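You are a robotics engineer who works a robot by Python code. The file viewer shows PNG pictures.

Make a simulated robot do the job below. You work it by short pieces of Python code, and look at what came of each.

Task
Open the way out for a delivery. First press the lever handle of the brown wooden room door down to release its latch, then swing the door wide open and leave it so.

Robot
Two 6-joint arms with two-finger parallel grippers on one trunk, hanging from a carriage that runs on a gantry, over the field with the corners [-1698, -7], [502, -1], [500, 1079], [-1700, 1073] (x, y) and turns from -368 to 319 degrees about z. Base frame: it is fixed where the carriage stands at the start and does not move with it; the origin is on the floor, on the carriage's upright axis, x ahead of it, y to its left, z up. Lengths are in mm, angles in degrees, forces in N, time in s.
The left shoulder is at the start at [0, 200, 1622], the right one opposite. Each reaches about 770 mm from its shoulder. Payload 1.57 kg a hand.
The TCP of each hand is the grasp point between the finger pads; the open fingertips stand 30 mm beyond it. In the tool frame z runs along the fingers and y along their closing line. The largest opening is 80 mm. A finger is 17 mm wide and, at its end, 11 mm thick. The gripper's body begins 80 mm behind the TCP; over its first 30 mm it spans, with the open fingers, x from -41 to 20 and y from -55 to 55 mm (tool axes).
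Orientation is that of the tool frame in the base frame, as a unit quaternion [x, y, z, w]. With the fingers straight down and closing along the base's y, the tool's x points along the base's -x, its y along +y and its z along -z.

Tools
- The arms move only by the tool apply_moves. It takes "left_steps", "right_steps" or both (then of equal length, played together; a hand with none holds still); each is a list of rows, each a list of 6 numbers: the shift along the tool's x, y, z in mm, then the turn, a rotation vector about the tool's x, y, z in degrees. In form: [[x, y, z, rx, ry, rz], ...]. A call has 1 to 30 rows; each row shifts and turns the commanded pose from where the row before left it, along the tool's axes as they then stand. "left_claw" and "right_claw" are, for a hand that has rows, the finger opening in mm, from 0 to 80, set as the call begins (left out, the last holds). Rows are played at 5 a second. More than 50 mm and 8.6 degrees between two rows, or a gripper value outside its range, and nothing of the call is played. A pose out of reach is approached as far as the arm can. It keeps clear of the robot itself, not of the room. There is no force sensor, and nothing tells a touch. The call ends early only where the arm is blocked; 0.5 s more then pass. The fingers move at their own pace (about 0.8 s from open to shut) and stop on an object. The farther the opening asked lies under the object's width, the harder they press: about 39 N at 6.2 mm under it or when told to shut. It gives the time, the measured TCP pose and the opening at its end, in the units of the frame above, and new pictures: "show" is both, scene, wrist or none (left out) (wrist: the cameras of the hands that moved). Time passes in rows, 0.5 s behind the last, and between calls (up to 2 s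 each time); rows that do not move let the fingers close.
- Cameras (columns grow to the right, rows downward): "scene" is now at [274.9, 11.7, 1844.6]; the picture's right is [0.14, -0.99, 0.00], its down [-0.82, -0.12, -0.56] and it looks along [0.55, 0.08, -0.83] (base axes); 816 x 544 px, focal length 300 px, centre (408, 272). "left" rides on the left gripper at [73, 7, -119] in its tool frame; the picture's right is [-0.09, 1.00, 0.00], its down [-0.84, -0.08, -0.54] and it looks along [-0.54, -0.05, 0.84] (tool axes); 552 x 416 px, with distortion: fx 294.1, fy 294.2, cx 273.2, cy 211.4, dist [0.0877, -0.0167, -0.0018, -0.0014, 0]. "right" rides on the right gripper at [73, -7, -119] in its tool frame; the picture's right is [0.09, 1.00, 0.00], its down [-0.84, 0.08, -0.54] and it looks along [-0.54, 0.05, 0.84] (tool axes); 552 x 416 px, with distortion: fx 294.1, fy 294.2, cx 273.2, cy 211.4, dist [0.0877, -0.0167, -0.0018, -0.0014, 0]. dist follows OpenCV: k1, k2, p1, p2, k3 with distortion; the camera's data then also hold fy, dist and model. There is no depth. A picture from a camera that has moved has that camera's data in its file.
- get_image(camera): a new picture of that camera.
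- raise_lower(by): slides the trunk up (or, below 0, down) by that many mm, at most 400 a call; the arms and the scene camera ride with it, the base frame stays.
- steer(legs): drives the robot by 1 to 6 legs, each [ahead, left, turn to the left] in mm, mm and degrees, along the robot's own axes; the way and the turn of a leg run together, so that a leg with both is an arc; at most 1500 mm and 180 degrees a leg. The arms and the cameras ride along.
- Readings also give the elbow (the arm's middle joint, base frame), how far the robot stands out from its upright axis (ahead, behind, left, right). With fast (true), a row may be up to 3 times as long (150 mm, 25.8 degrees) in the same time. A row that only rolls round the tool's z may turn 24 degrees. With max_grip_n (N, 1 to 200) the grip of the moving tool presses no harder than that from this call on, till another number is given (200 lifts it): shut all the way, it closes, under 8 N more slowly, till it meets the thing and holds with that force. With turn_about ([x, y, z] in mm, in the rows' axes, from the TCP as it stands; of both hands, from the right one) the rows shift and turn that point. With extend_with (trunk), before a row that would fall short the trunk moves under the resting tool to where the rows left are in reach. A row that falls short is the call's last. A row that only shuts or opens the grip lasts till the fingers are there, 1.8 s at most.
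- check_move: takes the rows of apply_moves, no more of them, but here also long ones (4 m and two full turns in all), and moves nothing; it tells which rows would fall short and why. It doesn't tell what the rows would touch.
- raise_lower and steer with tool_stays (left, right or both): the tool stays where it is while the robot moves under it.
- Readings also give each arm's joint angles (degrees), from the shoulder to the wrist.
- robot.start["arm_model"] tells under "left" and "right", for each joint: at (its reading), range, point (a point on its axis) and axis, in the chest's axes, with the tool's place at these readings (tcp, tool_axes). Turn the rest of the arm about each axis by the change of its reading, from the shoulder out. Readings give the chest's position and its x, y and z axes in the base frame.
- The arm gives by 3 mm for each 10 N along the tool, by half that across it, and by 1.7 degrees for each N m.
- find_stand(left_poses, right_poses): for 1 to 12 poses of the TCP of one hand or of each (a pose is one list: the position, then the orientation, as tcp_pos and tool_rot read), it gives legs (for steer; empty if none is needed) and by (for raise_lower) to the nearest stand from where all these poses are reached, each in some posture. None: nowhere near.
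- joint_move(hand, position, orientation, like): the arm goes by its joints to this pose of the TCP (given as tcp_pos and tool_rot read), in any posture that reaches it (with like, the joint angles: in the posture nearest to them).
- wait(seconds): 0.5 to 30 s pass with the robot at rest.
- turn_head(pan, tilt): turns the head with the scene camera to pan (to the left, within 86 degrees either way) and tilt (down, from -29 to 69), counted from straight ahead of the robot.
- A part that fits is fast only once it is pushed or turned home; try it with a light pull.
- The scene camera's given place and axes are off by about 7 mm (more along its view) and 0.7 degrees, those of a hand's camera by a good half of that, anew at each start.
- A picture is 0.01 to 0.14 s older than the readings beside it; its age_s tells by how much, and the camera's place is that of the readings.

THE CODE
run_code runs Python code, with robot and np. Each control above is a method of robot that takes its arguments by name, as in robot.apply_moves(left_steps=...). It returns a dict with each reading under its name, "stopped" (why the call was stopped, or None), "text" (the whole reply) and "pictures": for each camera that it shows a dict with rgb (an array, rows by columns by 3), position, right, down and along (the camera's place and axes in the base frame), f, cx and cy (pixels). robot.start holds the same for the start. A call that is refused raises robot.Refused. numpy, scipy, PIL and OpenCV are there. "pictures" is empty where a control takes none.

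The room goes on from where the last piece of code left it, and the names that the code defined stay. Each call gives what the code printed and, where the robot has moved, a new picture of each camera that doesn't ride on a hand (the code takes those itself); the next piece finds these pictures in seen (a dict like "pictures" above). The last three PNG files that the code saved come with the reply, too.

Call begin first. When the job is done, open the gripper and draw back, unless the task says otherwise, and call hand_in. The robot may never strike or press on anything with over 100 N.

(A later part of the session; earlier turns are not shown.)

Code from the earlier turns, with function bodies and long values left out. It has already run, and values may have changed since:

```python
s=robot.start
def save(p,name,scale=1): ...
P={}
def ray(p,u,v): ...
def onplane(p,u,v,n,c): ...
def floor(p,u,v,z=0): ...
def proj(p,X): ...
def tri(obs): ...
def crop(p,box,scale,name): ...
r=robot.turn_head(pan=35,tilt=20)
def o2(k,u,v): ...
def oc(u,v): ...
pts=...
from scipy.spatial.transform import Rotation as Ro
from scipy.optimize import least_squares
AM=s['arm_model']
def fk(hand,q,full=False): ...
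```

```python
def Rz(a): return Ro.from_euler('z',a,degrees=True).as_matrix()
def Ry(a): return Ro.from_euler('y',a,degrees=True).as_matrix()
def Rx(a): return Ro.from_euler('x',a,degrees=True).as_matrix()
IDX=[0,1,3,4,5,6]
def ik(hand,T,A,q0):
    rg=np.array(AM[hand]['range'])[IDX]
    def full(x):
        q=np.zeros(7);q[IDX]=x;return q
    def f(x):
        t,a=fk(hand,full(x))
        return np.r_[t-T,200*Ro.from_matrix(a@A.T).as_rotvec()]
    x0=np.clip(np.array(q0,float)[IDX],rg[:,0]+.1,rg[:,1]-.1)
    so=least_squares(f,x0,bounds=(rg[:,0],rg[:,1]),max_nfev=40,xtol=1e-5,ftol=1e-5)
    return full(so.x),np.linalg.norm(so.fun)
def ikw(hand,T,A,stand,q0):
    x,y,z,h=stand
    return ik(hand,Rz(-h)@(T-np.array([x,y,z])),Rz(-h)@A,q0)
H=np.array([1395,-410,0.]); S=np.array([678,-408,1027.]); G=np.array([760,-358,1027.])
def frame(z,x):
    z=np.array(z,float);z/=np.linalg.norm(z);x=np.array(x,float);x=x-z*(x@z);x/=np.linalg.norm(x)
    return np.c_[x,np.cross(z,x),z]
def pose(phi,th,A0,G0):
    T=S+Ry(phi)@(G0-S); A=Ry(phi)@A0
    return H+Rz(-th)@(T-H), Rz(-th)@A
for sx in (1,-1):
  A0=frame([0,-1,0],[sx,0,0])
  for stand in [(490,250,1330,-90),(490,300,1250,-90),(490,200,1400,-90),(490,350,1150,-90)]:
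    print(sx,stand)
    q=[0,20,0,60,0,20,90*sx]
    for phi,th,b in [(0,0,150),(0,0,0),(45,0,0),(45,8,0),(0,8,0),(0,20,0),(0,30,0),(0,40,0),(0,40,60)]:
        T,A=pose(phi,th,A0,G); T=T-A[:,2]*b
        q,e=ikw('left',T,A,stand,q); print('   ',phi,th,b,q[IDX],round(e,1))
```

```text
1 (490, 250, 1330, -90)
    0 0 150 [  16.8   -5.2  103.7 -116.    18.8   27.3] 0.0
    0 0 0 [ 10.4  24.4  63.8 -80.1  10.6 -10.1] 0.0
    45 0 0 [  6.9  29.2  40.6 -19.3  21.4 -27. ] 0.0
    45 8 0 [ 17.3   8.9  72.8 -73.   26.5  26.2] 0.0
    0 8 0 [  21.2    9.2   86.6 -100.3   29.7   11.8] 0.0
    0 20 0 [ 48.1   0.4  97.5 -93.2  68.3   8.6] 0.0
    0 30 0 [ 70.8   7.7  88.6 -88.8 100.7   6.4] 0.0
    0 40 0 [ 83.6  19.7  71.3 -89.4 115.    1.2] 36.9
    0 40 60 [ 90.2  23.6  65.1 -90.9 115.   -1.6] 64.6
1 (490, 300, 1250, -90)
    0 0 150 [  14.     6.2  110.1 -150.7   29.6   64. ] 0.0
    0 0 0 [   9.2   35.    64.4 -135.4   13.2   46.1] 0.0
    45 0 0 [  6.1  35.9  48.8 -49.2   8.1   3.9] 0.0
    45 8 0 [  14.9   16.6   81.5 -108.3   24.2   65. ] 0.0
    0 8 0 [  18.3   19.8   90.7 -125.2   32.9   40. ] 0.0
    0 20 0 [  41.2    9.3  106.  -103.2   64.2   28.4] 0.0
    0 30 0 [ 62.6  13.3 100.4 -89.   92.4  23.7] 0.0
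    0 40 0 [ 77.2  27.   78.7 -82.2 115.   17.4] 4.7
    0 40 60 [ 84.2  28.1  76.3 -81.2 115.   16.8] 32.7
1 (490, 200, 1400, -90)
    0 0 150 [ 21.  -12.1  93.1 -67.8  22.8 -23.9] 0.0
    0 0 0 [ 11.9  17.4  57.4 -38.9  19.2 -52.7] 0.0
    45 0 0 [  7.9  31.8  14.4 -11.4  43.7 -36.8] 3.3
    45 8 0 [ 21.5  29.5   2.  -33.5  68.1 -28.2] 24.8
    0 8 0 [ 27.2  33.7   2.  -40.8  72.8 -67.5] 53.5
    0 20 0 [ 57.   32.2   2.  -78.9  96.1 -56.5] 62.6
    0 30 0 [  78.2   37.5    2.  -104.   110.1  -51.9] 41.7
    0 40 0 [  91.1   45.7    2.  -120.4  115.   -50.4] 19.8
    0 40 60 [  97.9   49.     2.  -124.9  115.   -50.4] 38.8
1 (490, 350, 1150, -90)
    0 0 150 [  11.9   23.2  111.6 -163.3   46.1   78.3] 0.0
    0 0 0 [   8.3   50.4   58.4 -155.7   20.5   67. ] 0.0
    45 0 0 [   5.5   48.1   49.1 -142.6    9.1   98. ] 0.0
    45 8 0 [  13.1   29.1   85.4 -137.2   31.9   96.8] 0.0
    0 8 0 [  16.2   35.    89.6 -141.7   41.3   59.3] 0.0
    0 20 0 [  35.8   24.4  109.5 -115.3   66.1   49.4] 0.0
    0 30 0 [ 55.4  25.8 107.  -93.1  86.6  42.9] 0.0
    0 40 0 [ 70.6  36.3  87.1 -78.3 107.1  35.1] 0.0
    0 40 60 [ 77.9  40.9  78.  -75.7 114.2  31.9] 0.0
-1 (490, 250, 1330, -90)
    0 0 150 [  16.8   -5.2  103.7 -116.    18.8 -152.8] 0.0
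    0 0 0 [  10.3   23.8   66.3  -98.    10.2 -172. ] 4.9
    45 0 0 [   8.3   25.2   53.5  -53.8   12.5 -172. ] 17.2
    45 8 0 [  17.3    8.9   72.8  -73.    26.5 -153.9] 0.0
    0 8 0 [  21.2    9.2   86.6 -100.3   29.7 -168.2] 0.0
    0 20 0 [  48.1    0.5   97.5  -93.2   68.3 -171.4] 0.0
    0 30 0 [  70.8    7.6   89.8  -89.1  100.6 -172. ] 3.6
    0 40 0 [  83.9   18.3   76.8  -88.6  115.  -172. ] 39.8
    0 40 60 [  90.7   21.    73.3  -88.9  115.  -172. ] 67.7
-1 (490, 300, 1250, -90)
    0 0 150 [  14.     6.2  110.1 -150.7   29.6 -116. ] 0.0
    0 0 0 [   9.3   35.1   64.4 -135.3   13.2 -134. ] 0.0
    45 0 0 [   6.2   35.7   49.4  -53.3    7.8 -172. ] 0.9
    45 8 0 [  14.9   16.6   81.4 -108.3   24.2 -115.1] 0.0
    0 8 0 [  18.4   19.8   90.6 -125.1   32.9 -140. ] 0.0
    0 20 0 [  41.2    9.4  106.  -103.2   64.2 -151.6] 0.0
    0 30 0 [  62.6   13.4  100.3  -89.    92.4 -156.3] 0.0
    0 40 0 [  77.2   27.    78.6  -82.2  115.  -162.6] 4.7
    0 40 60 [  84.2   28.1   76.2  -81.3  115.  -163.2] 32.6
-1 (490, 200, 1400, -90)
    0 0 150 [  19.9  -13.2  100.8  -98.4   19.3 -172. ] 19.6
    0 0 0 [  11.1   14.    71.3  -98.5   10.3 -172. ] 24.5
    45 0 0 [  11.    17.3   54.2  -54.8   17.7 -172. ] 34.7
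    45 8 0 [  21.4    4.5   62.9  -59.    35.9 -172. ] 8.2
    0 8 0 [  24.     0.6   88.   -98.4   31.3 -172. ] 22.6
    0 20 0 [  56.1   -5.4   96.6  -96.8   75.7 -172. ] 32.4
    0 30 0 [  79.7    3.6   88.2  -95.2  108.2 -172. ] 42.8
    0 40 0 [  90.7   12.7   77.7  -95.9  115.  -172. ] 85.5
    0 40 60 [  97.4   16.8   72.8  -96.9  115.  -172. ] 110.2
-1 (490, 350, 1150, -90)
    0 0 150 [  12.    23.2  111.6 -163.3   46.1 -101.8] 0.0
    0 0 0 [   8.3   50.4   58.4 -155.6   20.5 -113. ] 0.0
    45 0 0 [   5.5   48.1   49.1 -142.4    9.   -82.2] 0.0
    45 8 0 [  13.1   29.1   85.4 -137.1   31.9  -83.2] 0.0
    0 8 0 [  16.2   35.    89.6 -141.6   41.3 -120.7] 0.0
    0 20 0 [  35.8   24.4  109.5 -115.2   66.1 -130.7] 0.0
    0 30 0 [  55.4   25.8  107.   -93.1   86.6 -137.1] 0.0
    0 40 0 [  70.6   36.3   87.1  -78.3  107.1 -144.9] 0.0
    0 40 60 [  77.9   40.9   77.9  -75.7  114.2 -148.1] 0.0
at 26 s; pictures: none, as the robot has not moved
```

```python
A0=frame([0,-1,0],[1,0,0])
res=[]
for x in (380,440,490):
 for y in (60,120,180,240):
  for z in (1300,1350,1400):
    stand=(x,y,z,-90); q=[20,0,0,80,-60,30,0]; Q=[];E=[]
    for phi,th,b in [(0,0,0),(45,0,0),(45,6,0),(0,6,0),(0,15,0),(0,25,0)]:
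        T,A=pose(phi,th,A0,G); T=T-A[:,2]*b
        q,e=ikw('left',T,A,stand,q); Q.append(q);E.append(e)
    Q=np.array(Q)
    if max(E)<1: print(stand,'J6',Q[:,5].min().round(),Q[:,5].max().round(),'elb',Q[:,3].min().round(),Q[:,3].max().round(),'J1',Q[:,0].max().round(),'J5',Q[:,4].round())
```

```text
(380, 120, 1300, -90) J6 32.0 113.0 elb 83.0 102.0 J1 88.0 J5 [-108.  -90.  -91. -100.  -91.  -86.]
(380, 120, 1350, -90) J6 34.0 113.0 elb 69.0 90.0 J1 88.0 J5 [-92. -70. -81. -92. -90. -91.]
(380, 120, 1400, -90) J6 37.0 112.0 elb 45.0 75.0 J1 88.0 J5 [-74. -51. -71. -83. -89. -98.]
(380, 180, 1300, -90) J6 27.0 104.0 elb 70.0 94.0 J1 79.0 J5 [-106.  -82.  -89. -102.  -94.  -88.]
(380, 180, 1350, -90) J6 30.0 104.0 elb 50.0 82.0 J1 79.0 J5 [-84. -56. -76. -90. -90. -91.]
(380, 240, 1300, -90) J6 26.0 95.0 elb 46.0 85.0 J1 70.0 J5 [-94. -61. -83. -99. -95. -89.]
(440, 120, 1300, -90) J6 21.0 112.0 elb 91.0 112.0 J1 88.0 J5 [-118.  -93.  -92. -105.  -93.  -84.]
(440, 120, 1350, -90) J6 24.0 113.0 elb 76.0 100.0 J1 88.0 J5 [-96. -62. -78. -94. -91. -89.]
(440, 120, 1400, -90) J6 27.0 113.0 elb 55.0 86.0 J1 88.0 J5 [-70. -40. -64. -81. -89. -95.]
(440, 180, 1300, -90) J6 17.0 101.0 elb 77.0 106.0 J1 77.0 J5 [-118.  -84.  -92. -108.  -96.  -87.]
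(440, 180, 1350, -90) J6 21.0 102.0 elb 59.0 94.0 J1 77.0 J5 [-89. -48. -73. -93. -91. -90.]
(440, 180, 1400, -90) J6 25.0 101.0 elb 21.0 80.0 J1 77.0 J5 [-57. -25. -55. -77. -86. -92.]
(440, 240, 1300, -90) J6 17.0 91.0 elb 56.0 97.0 J1 66.0 J5 [-107.  -58.  -86. -107.  -98.  -90.]
(440, 240, 1350, -90) J6 20.0 91.0 elb 19.0 85.0 J1 66.0 J5 [-66. -25. -63. -88. -91. -90.]
(490, 120, 1300, -90) J6 11.0 112.0 elb 94.0 120.0 J1 88.0 J5 [-134.  -98.  -92. -111.  -94.  -84.]
(490, 120, 1350, -90) J6 15.0 113.0 elb 79.0 108.0 J1 88.0 J5 [-102.  -44.  -71.  -95.  -91.  -88.]
(490, 120, 1400, -90) J6 18.0 112.0 elb 59.0 94.0 J1 88.0 J5 [-60. -23. -54. -78. -87. -94.]
(490, 180, 1300, -90) J6 8.0 99.0 elb 80.0 114.0 J1 74.0 J5 [-135.  -83.  -94. -116.  -99.  -88.]
(490, 180, 1350, -90) J6 13.0 99.0 elb 63.0 102.0 J1 74.0 J5 [-93. -30. -66. -96. -92. -89.]
(490, 180, 1400, -90) J6 18.0 99.0 elb 34.0 88.0 J1 74.0 J5 [-45. -15. -45. -73. -85. -91.]
(490, 240, 1300, -90) J6 10.0 87.0 elb 60.0 105.0 J1 62.0 J5 [-124.  -43.  -88. -116. -102.  -91.]
(490, 240, 1350, -90) J6 12.0 87.0 elb 33.0 93.0 J1 62.0 J5 [-62. -15. -56. -91. -92. -90.]
at 26 s; pictures: none, as the robot has not moved
```

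```python
ST={}
def upd(r):
    ST.update({k:v for k,v in r.items() if k not in('pictures','text')}); return r
def cur(h): return np.array(ST[h+'_tcp_pos'],float),Ro.from_quat(ST[h+'_tool_rot']).as_matrix()
def show(h='left'):
    print('stopped',ST.get('stopped'),'| tcp',ST[h+'_tcp_pos'],'rot',ST[h+'_tool_rot'],'grip',ST[h+'_grip_width'],'q',ST[h+'_joint angles'],'| base',ST['robot x, y, heading'],'chest',ST['chest position'],'out',ST['stands out'])
r=upd(robot.raise_lower(by=88))
stand=(380,200,1310,-90)
T=G-A0[:,2]*190
q,e=ikw('left',T,A0,stand,[30,0,0,100,-100,50,20]); print(q,e)
Tc,Ac=fk('left',q)
Cx=np.array(ST['chest axes']).T; Cp=np.array(ST['chest position'])
Tw=Cp+Cx@Tc; Aw=Cx@Ac
print(Tw,Aw)
r=upd(robot.joint_move(hand='left',position=Tw.tolist(),orientation=Ro.from_matrix(Aw).as_quat().tolist(),like=q.tolist()))
show()
r=robot.get_image(camera='left'); P['l0']=r['pictures']['left']; save(P['l0'],'l0.png',2)
```

```text
[  51.6   -7.5    0.   110.8 -100.3   52.8   16.8] 3.836392361683849e-13
[ 874.2  197.6 1027. ] [[ 1.  0.  0.]
 [ 0.  0. -1.]
 [ 0.  1. -0.]]
stopped None | tcp [874.4, 198.2, 1025.3] rot [0.706, 0.009, 0.012, 0.708] grip 79.9 q [51.7, -7.3, 0.0, 110.5, -100.1, 52.9, 16.4] | base [484.4, 554.9, -88.2] chest [483.1, 553.7, 1310.0] out [398.0, 94.0, 478.0, 373.0]
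at 30 s; pictures: scene, l0.png
```

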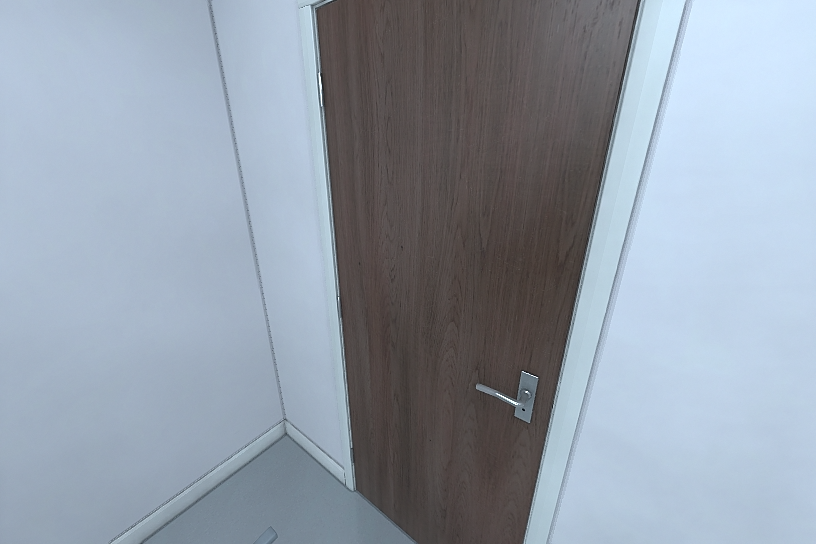

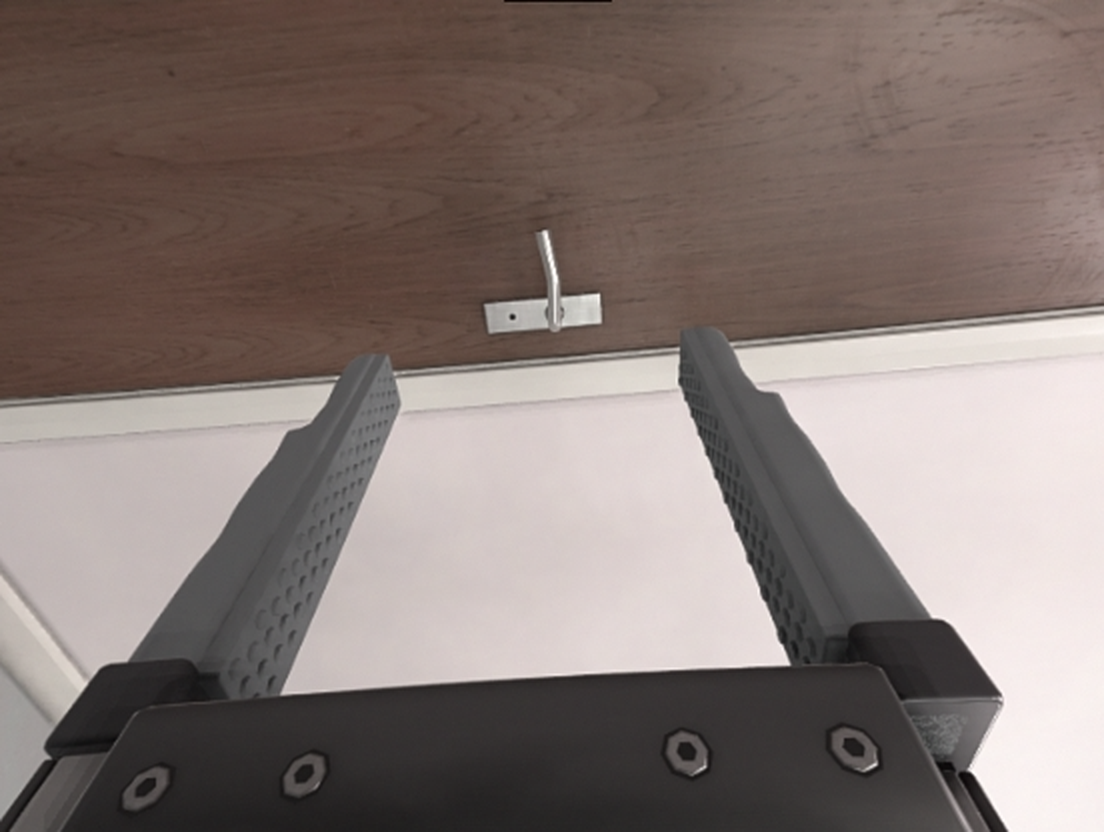

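```python
def drive(x,y,h,**kw):
    x0,y0,h0=ST['robot x, y, heading']
    d=Rz(-h0)@np.array([x-x0,y-y0,0]); dh=h-h0
    # leg with a turn is an arc: correct chord
    if abs(dh)>1e-3:
        a=np.radians(dh); d=Rz(-dh/2)@d*((a/2)/np.sin(a/2))
    return upd(robot.steer(legs=[[float(d[0]),float(d[1]),float(dh)]],**kw))
r=drive(380,200,-90); show()
r=upd(robot.turn_head(pan=55,tilt=50)); P['s8']=r['pictures']['scene']; save(P['s8'],'s8.png',2)
r=robot.get_image(camera='left'); P['l1']=r['pictures']['left']; save(P['l1'],'l1.png',2)
```

```text
stopped None | tcp [758.3, -167.7, 1026.9] rot [0.707, -0.003, 0.0, 0.708] grip 79.9 q [51.5, -7.3, 0.0, 110.5, -100.2, 52.7, 16.5] | base [376.4, 204.4, -90.0] chest [376.9, 202.1, 1308.4] out [399.0, 94.0, 478.0, 372.0]
at 34 s; pictures: scene, s8.png, l1.png
```

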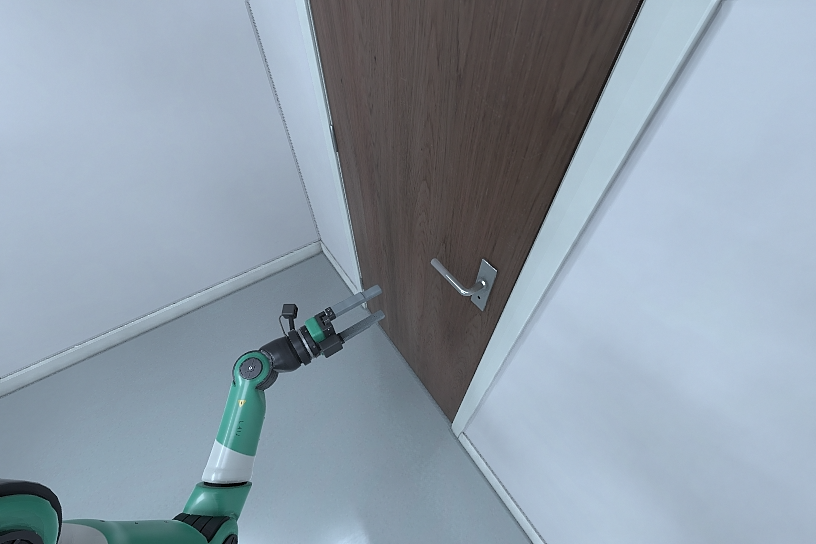

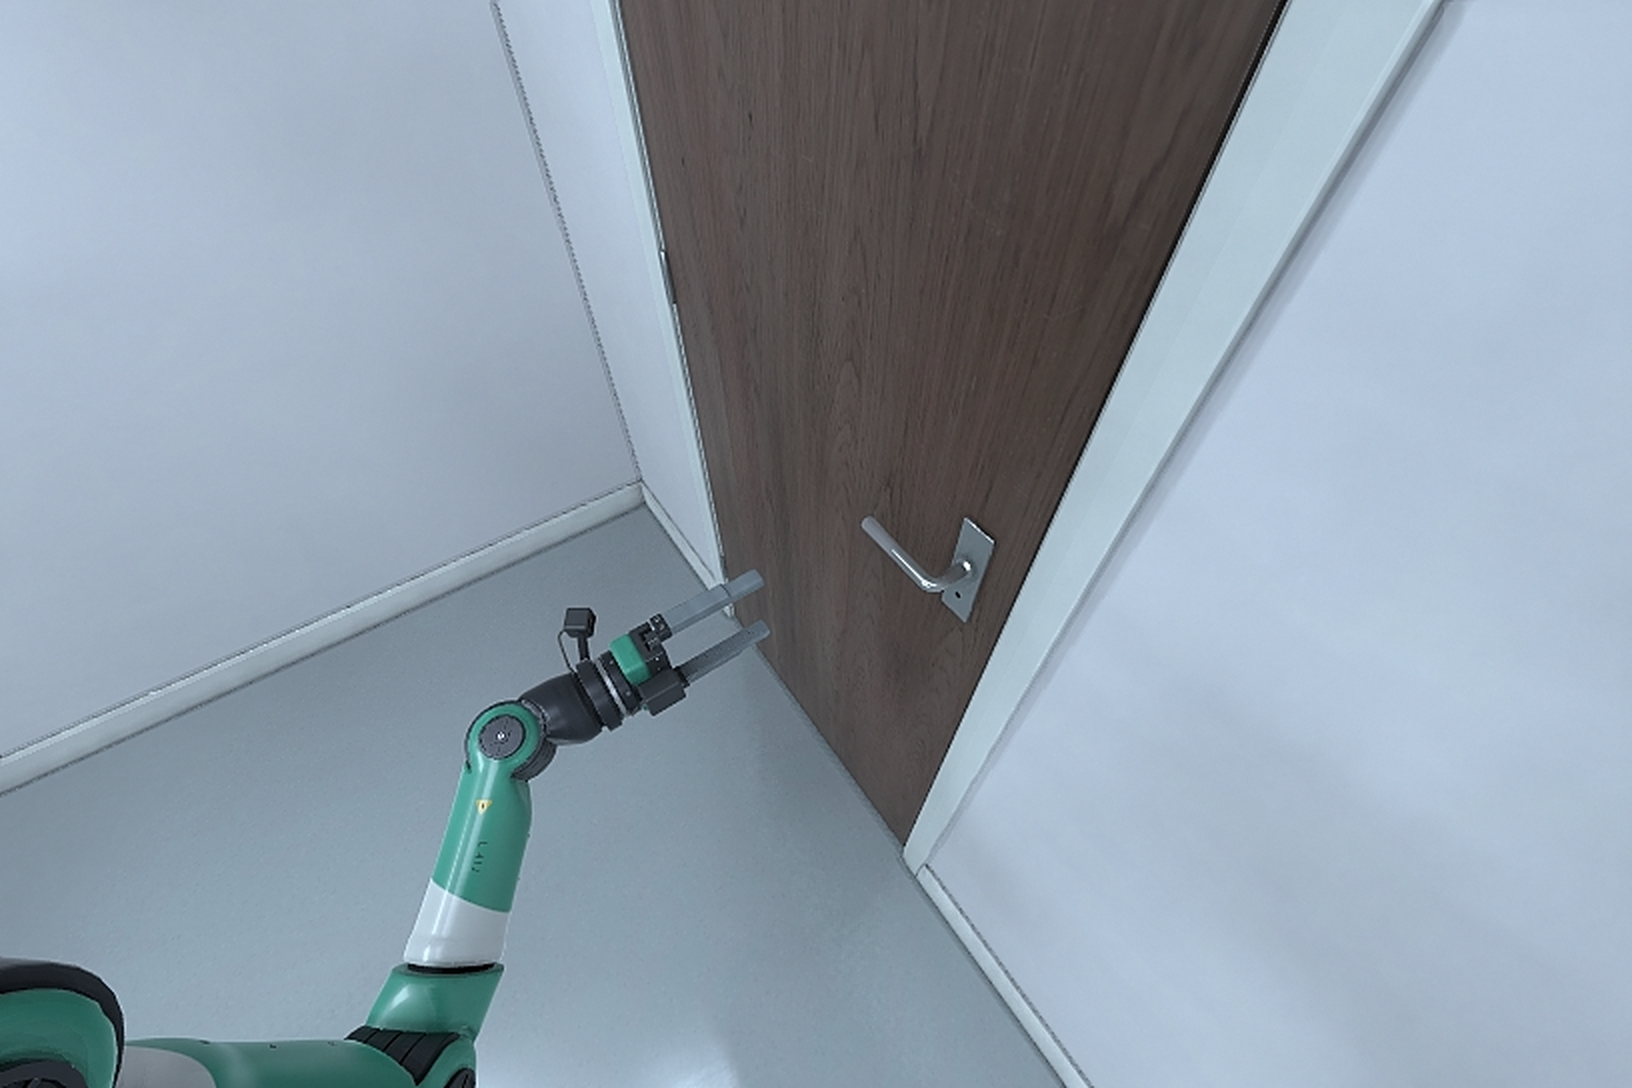

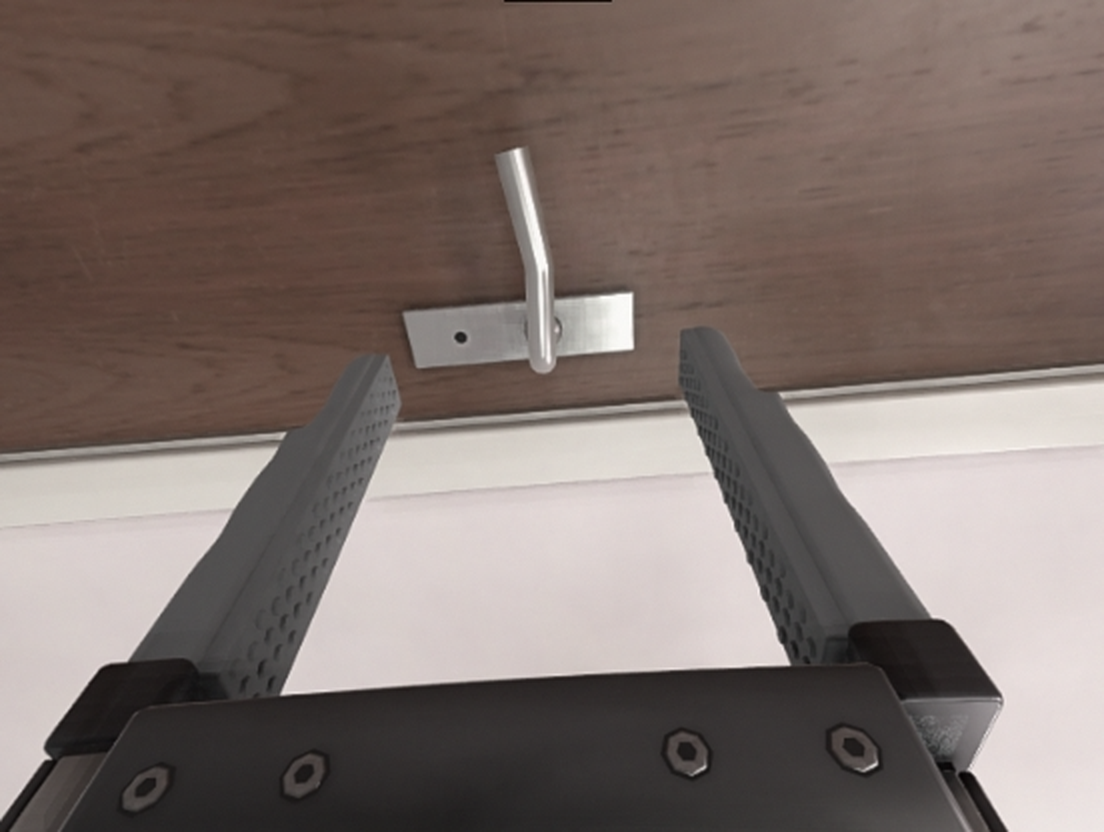

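```python
CMD={}
def rows_for(T0,A0_,poses):
    rows=[]
    for T,A in poses:
        d=A0_.T@(T-T0); rv=Ro.from_matrix(A0_.T@A).as_rotvec(degrees=True)
        rows.append([float(x) for x in np.r_[d,rv]]); T0,A0_=T,A
    return rows
def interp(T0,A0_,T,A,mm=20,deg=5):
    rv=Ro.from_matrix(A0_.T@A).as_rotvec(degrees=True)
    n=int(max(1,np.ceil(np.linalg.norm(T-T0)/mm),np.ceil(np.linalg.norm(rv)/deg)))
    return [(T0+(T-T0)*i/n,A0_@Ro.from_rotvec(rv*i/n,degrees=True).as_matrix()) for i in range(1,n+1)]
def play(h,poses,claw=None,**kw):
    r=None
    for i in range(0,len(poses),30):
        ch=poses[i:i+30]
        T0,A0_=CMD.get(h) or cur(h)
        a={h+'_steps':rows_for(T0,A0_,ch)}
        if claw is not None: a[h+'_claw']=claw
        r=upd(robot.apply_moves(**a,**kw))
        CMD[h]=ch[-1]
        if r['stopped']:
            print('STOPPED',r['stopped']); CMD.pop(h); break
    return r
def goto(h,T,A,mm=20,deg=5,**kw):
    T0,A0_=CMD.get(h) or cur(h)
    return play(h,interp(T0,A0_,np.array(T,float),A,mm,deg),**kw)
def err(h='left'):
    T,A=cur(h);Tc,Ac=CMD[h]
    return T-Tc,Ro.from_matrix(A@Ac.T).as_rotvec(degrees=True)
def wpic(k,h='left',sc=2):
    r=robot.get_image(camera=h); P[k]=r['pictures'][h]; save(P[k],k+'.png',sc)
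goto('left',[745,-220,1120],A0); show(); print(err()); wpic('l2')
goto('left',[745,-220,940],A0); show(); print(err()); wpic('l3')
goto('left',[720,-265,1027],A0); show(); print(err()); wpic('l4')
```

```text
stopped None | tcp [744.5, -217.4, 1120.2] rot [0.707, -0.003, 0.0, 0.707] grip 79.9 q [40.7, 2.7, 0.0, 123.3, -124.3, 52.2, 47.9] | base [376.3, 204.1, -90.0] chest [376.8, 201.8, 1308.4] out [450.0, 94.0, 465.0, 372.0]
(array([-0.5,  2.6,  0.2]), array([-0. , -0.2, -0.2]))
stopped None | tcp [743.8, -218.7, 940.1] rot [0.708, 0.003, 0.0, 0.707] grip 79.9 q [40.3, -0.9, 0.0, 82.6, -80.2, 40.6, -12.6] | base [376.3, 204.1, -90.0] chest [376.9, 201.8, 1308.4] out [451.0, 94.0, 463.0, 372.0]
(array([-1.2,  1.3,  0.1]), array([0.1, 0.2, 0.2]))
stopped None | tcp [718.4, -264.3, 1029.0] rot [0.708, 0.003, 0.0, 0.706] grip 79.9 q [30.3, 1.8, 0.0, 101.3, -111.6, 32.4, 25.3] | base [376.3, 204.1, -90.0] chest [376.8, 201.8, 1308.4] out [496.0, 94.0, 438.0, 372.0]
(array([-1.6,  0.7,  2. ]), array([0.2, 0.2, 0.2]))
at 40 s; pictures: scene, l2.png, l3.png, l4.png
```

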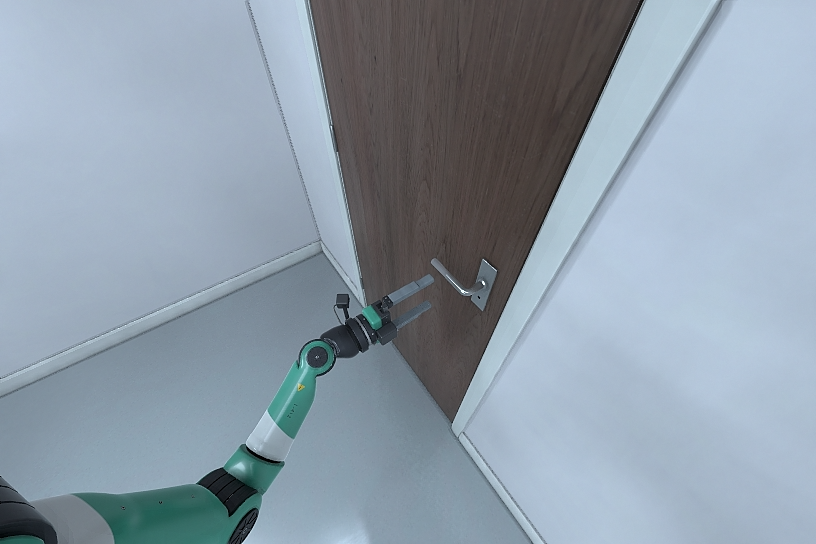

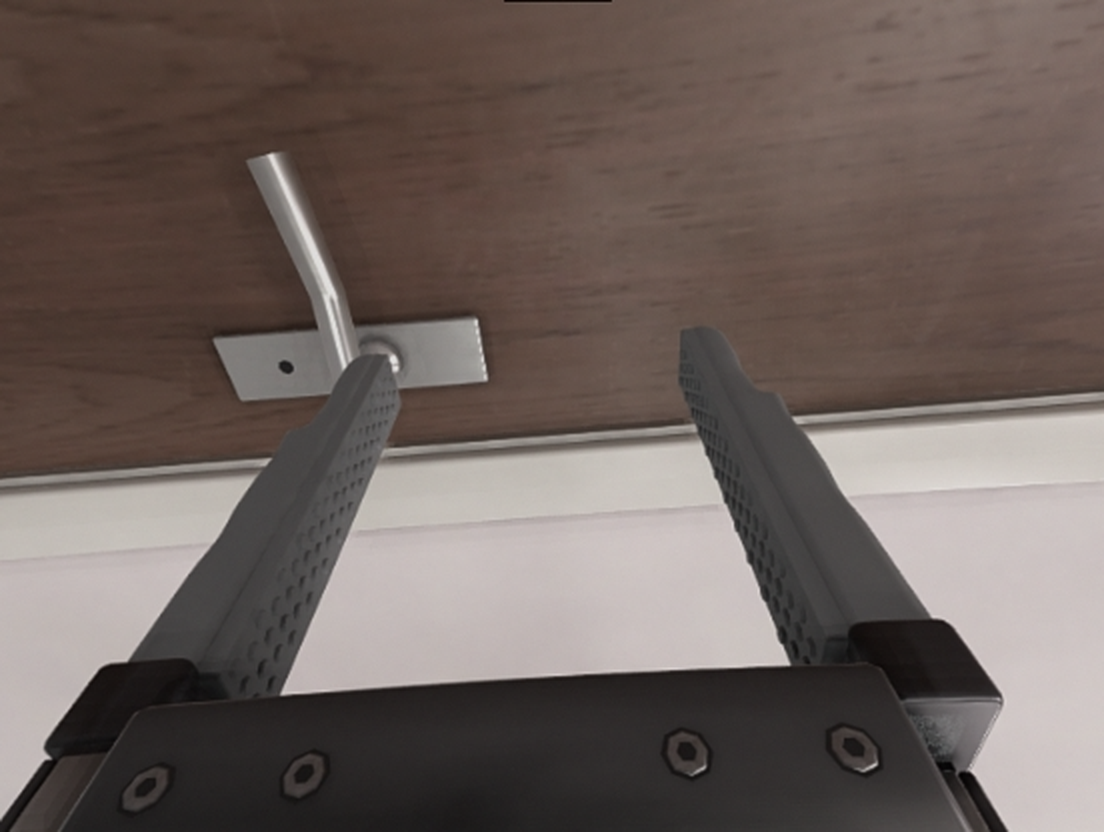

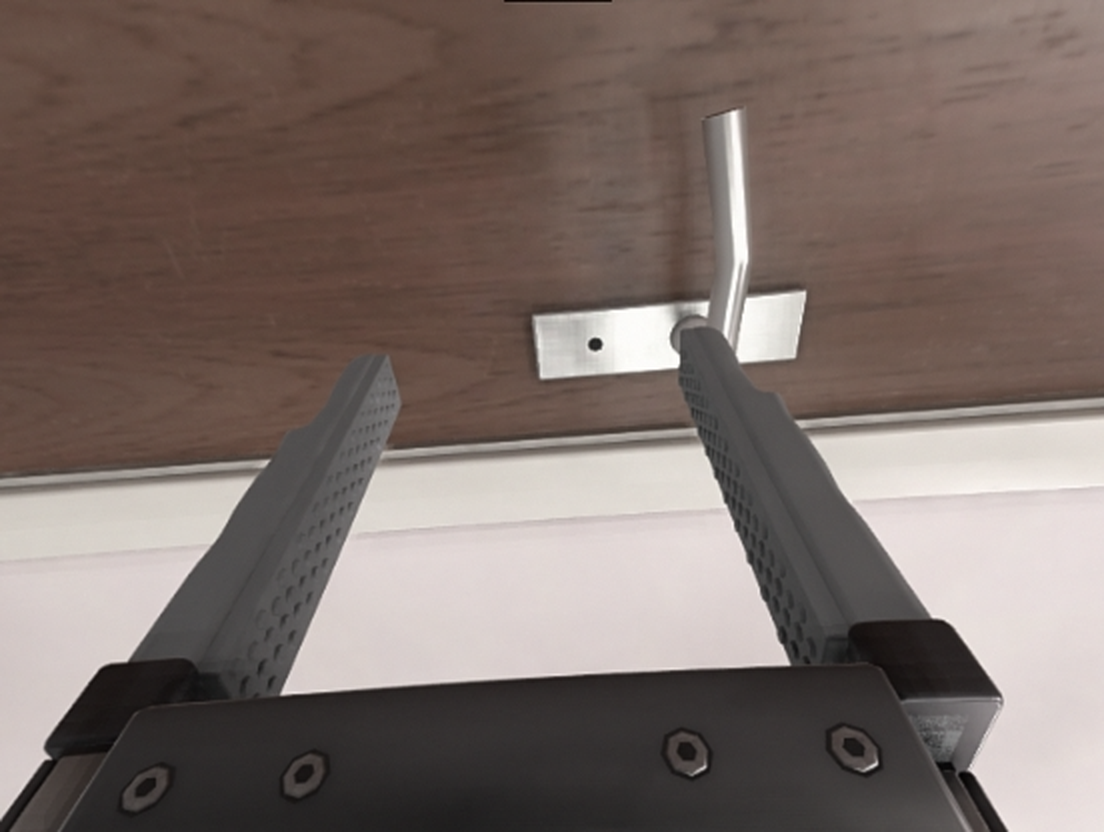

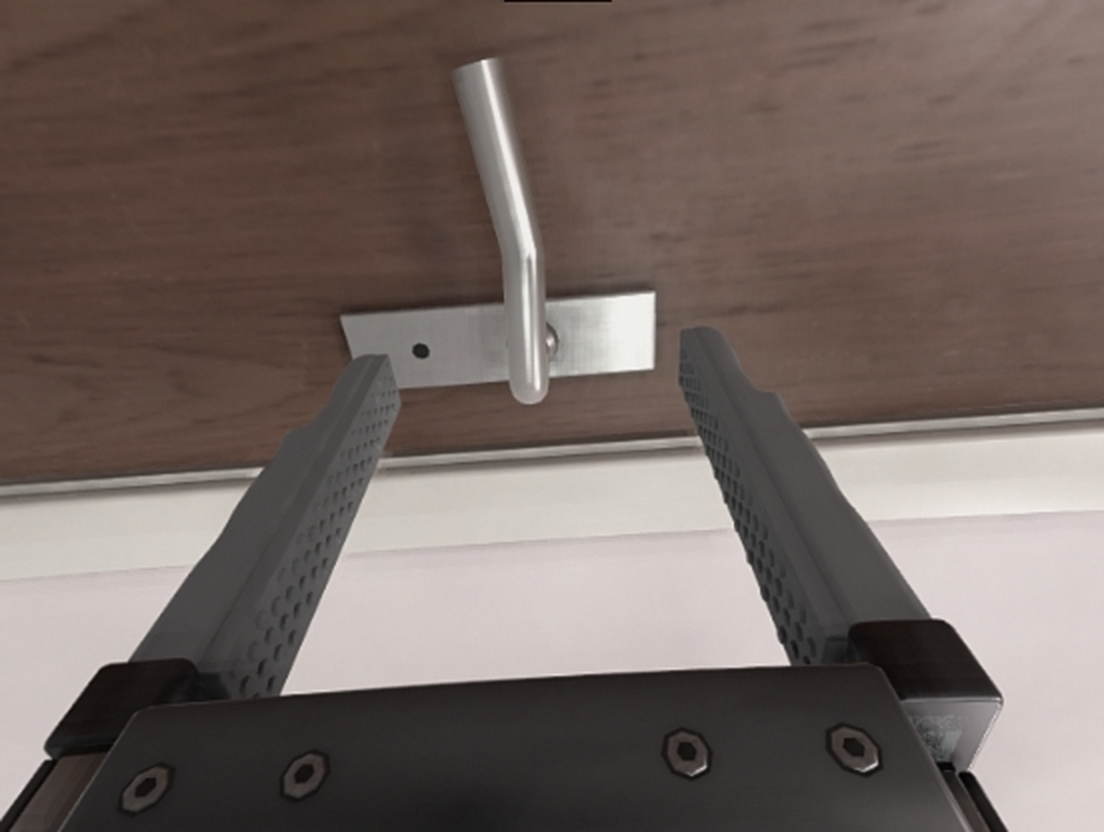

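```python
pts=dict(
 tip=[o2('l0',542,232),o2('l1',510,152),o2('l2',267,157),o2('l3',724,114),o2('l4',476,65)],
 kink=[o2('l1',538,267),o2('l2',327,299),o2('l3',732,263),o2('l4',522,254)],
 key=[o2('l0',512,317),o2('l1',461,337),o2('l2',286,367),o2('l3',595,344),o2('l4',421,351)],
 pTL=[o2('l0',600,293),o2('l1',633,292),o2('l2',477,318),o2('l3',806,291),o2('l4',655,292)],
 pTR=[o2('l0',602,323),o2('l1',633,349),o2('l2',487,381),o2('l3',796,358),o2('l4',654,369)],
 pBL=[o2('l0',484,304),o2('l1',403,312),o2('l2',213,337),o2('l3',532,316),o2('l4',340,316)],
 pBR=[o2('l0',489,334),o2('l1',418,368),o2('l2',242,401),o2('l3',540,379)],
 rose=[o2('l0',554,313),o2('l1',543,329),o2('l2',379,359),o2('l3',693,336),o2('l4',533,342)],
)
for k,v in pts.items(): print(k,*tri(v))
# scene cross-check
print(tri([o2('s8',866,521),o2('s7',959,717),o2('s6',924,730),o2('l1',510,152)]))
print(proj(P['s8'],[758.3,-167.7,1026.9])*2)
```

```text
tip [ 785.6 -359.1 1012.2] [1.8, 0.7, 1.1, 0.8, 1.4]
kink [ 729.8 -355.  1019.9] [0.8, 1.6, 0.2, 1.1]
key [ 670.8 -410.5  960.8] [1.8, 0.4, 0.6, 1.2, 0.8]
pTL [ 691.4 -409.6 1075.5] [1.1, 0.5, 0.8, 0.4, 0.6]
pTR [ 652.  -408.3 1075.4] [0.4, 0.7, 0.7, 0.5, 0.7]
pBL [ 691.  -412.2  926.4] [1.3, 0.5, 0.4, 1.0, 1.0]
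pBR [ 649.8 -411.9  927. ] [1.5, 0.4, 0.3, 1.4]
rose [ 672.4 -407.3 1016. ] [2.1, 0.1, 0.5, 0.8, 1.1]
(array([ 793.3, -364.5, 1018.3]), [4.7, 3.6, 3.3, 11.2])
[736.2 623.1]
at 40 s; pictures: none, as the robot has not moved
```

```python
T,A=cur('left')
for x in (8.5,-8.5):
  for y in (-40,40): print(x,y,proj(P['l4'],T+A@np.array([x,y,30]))*2+.5)
crop(P['l4'],(150,140,400,230),5,'c0.png')
S=np.array([671.5,-409,1016.]); G=np.array([760,-363,1015.7]); AG=Ry(7.5)@A0
H=np.array([1390,-410,0.])
goto('left',G+[0,70,0],AG,mm=15,claw=55); show(); print(err())
goto('left',G+[0,25,0],AG,mm=10); show(); print(err()); wpic('l5')
```

```text
8.5 -40 [402.6 344. ]
8.5 40 [695.8 318.2]
-8.5 -40 [416.2 397.4]
-8.5 40 [693.  374.3]
stopped None | tcp [759.5, -293.2, 1017.9] rot [0.704, 0.047, -0.047, 0.708] grip 55.0 q [34.1, 10.7, 0.0, 86.5, -100.1, 34.6, 20.1] | base [376.4, 204.1, -90.0] chest [376.9, 201.7, 1308.4] out [526.0, 94.0, 479.0, 372.0]
(array([-0.5, -0.2,  2.2]), array([-0.3,  0.1,  0. ]))
stopped None | tcp [759.2, -336.6, 1014.8] rot [0.703, 0.047, -0.047, 0.708] grip 55.0 q [30.1, 18.0, 0.0, 75.7, -95.8, 30.2, 14.5] | base [376.3, 204.1, -90.0] chest [376.9, 201.6, 1308.4] out [569.0, 94.0, 478.0, 372.0]
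(array([-0.8,  1.4, -0.9]), array([-0.4,  0.1,  0. ]))
at 43 s; pictures: scene, c0.png, l5.png
```

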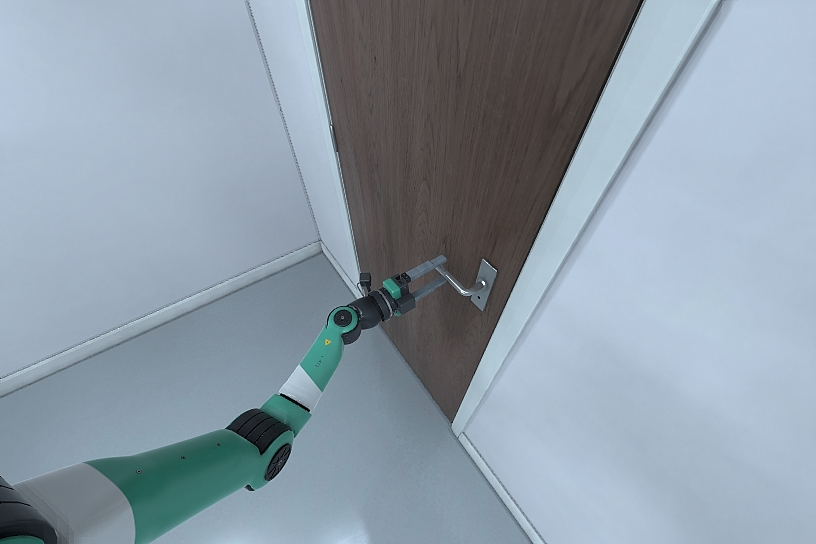

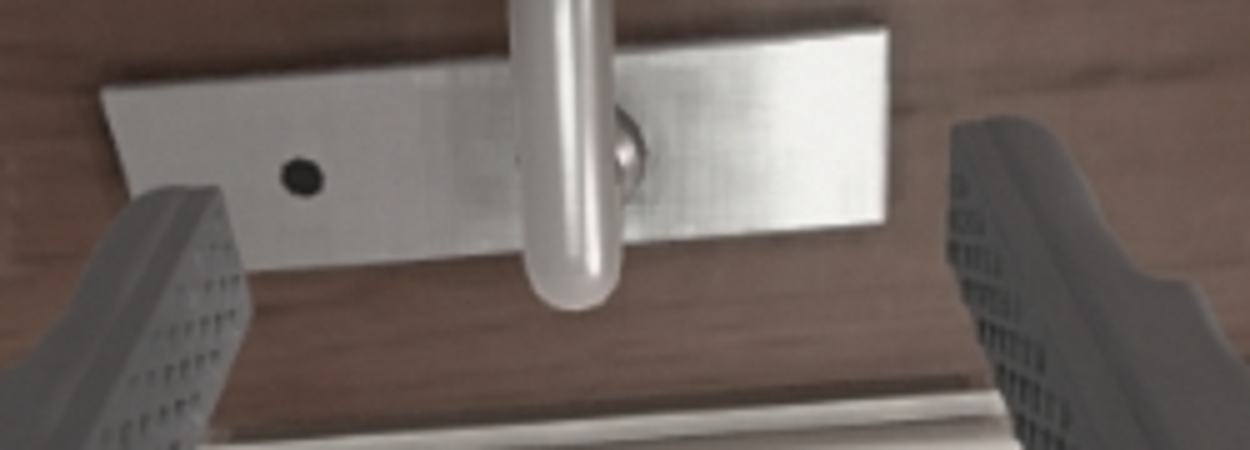

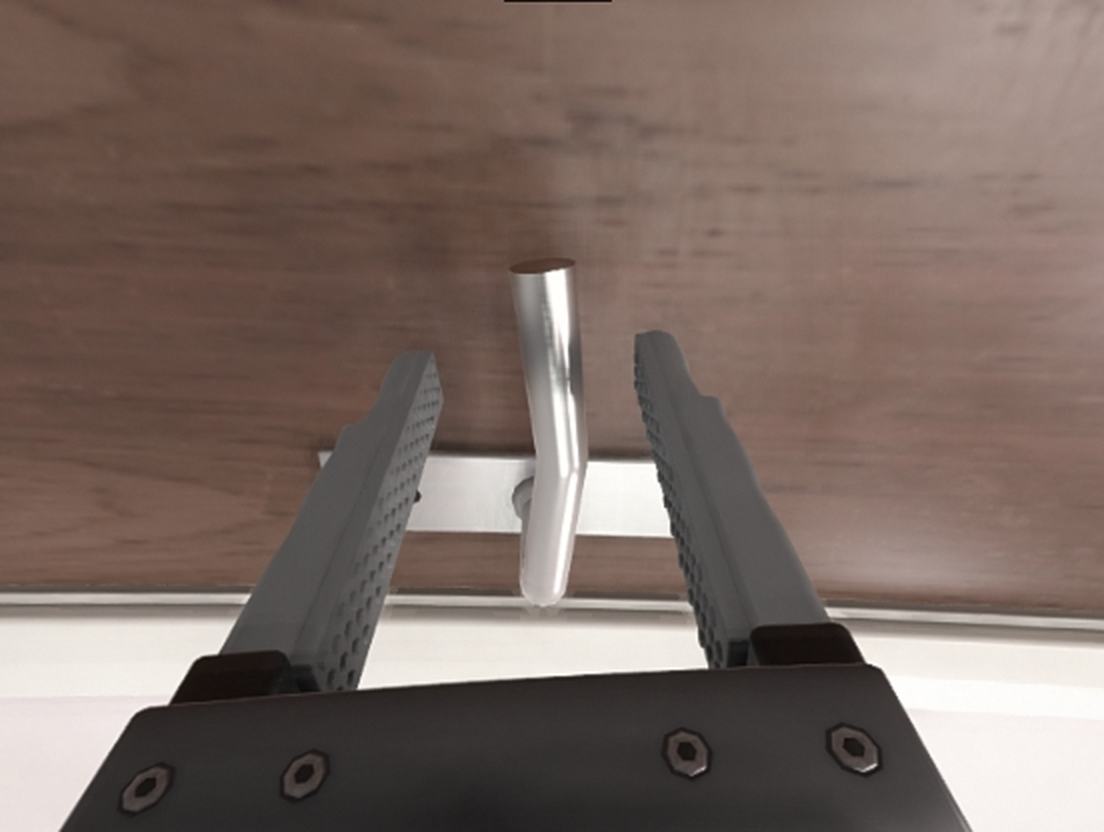

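```python
S=np.array([674.5,-409,1020.]); G=np.array([762,-364,1019.5]); H=np.array([1393,-410,0.])
goto('left',G,AG,mm=8); show(); print(err()); wpic('l6')
play('left',[CMD['left']]*5,claw=0); show(); print(err()); wpic('l7')
```

```text
stopped None | tcp [760.5, -361.3, 1019.7] rot [0.703, 0.047, -0.047, 0.708] grip 55.0 q [28.5, 23.1, 0.0, 68.8, -92.9, 28.4, 11.1] | base [376.3, 204.1, -90.0] chest [376.9, 201.7, 1308.4] out [594.0, 94.0, 480.0, 372.0]
(array([-1.5,  2.7,  0.2]), array([-0.4,  0.1,  0. ]))
stopped None | tcp [761.5, -361.9, 1020.3] rot [0.704, 0.05, -0.049, 0.707] grip 15.5 q [28.6, 23.2, 0.0, 68.7, -92.9, 28.5, 11.3] | base [376.3, 204.1, -90.0] chest [376.7, 201.9, 1308.4] out [594.0, 94.0, 480.0, 373.0]
(array([-0.5,  2.1,  0.8]), array([-0.2,  0.5,  0.1]))
at 46 s; pictures: scene, l6.png, l7.png
```

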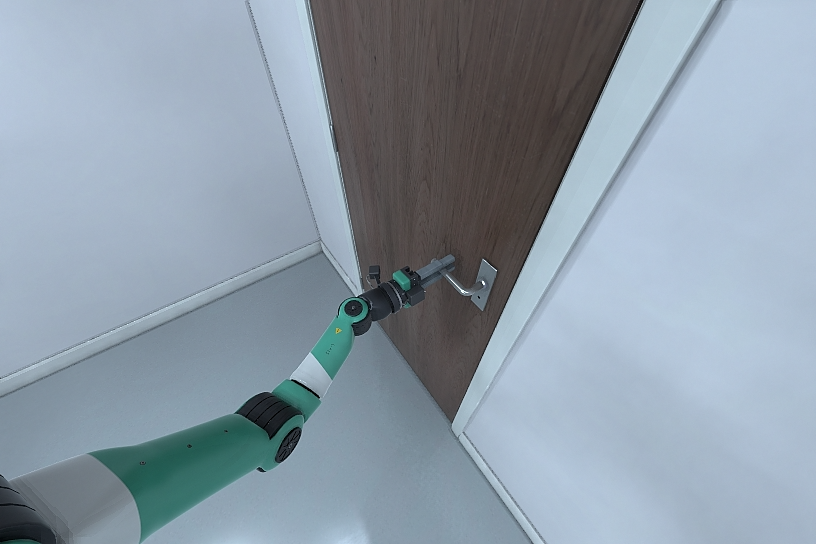

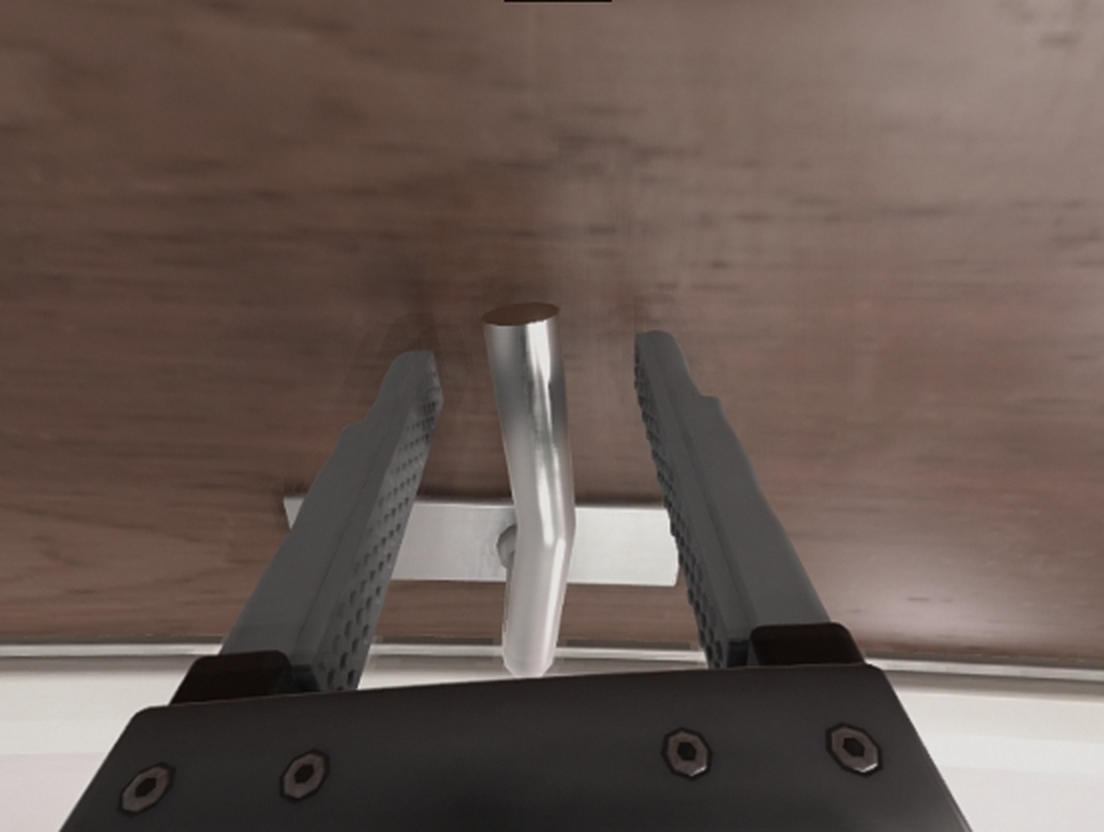

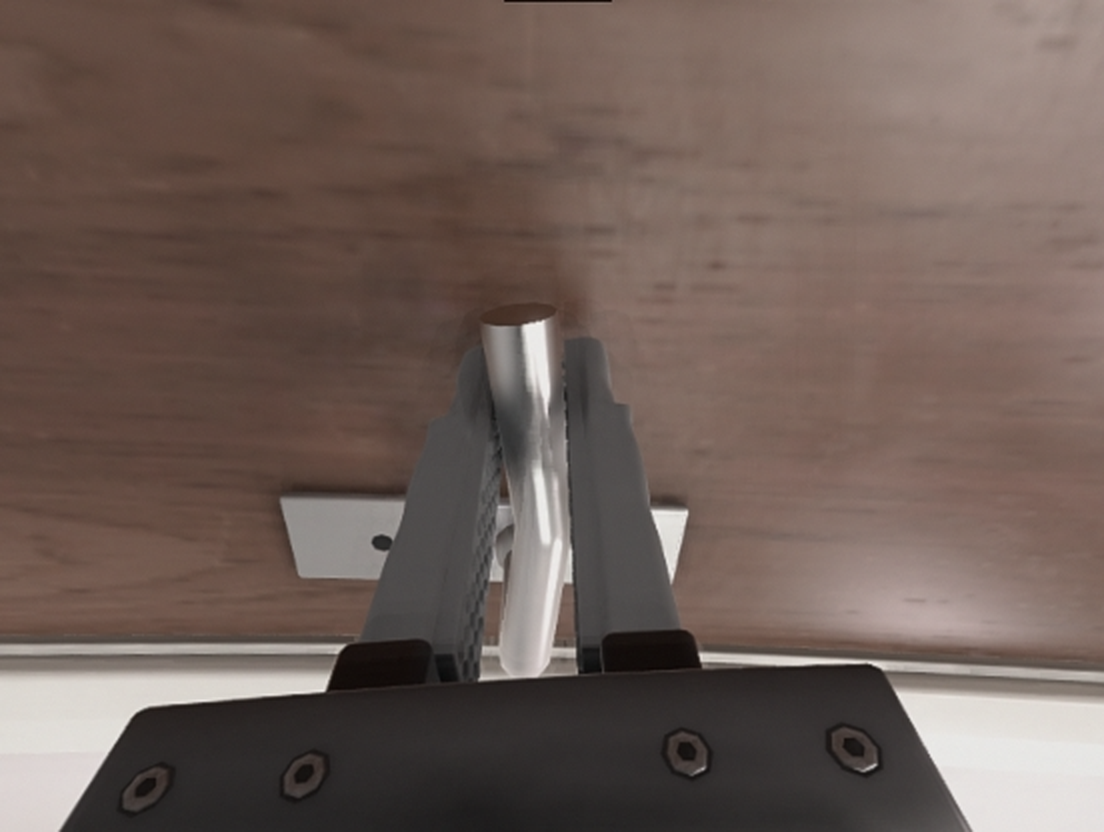

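```python
state=dict(phi=0.,th=0.)
def arc(phi,th,dphi=2.,dth=0.5,**kw):
    p0,t0=state['phi'],state['th']
    n=int(max(1,np.ceil(abs(phi-p0)/dphi),np.ceil(abs(th-t0)/dth)))
    ps=[pose(p0+(phi-p0)*i/n,t0+(th-t0)*i/n,AG,G) for i in range(1,n+1)]
    r=play('left',ps,**kw); state.update(phi=phi,th=th)
    e,er=err() if 'left' in CMD else (None,None)
    if e is not None:
        A=CMD['left'][1]
        print('phi',phi,'th',th,'err tool',A.T@e,'rot',A.T@er,'grip',ST['left_grip_width'],'tcp',ST['left_tcp_pos'])
        return A.T@e
for phi in (6,12,18,24,28):
    e=arc(phi,0)
    if e is None or abs(e[1])>6: break
wpic('l8')
```

```text
phi 6 th 0 err tool [-2.3  2.4 -1.1] rot [-0.1 -0.1 -0.1] grip 15.5 tcp [759.8, -362.9, 1013.2]
phi 12 th 0 err tool [-0.3  1.4 -1.2] rot [-0.2 -0.1  0. ] grip 15.5 tcp [760.2, -362.8, 1002.7]
phi 18 th 0 err tool [-0.2  1.2 -0.9] rot [-0.2 -0.  -0.3] grip 15.5 tcp [757.9, -363.1, 993.6]
phi 24 th 0 err tool [-1.9  2.1 -0.9] rot [-0.1 -0.  -0. ] grip 15.5 tcp [753.7, -363.1, 986.7]
phi 28 th 0 err tool [-1.8  0.7 -1.7] rot [-0.3 -0.1 -0.2] grip 15.5 tcp [750.5, -362.3, 980.1]
at 52 s; pictures: scene, l8.png
```

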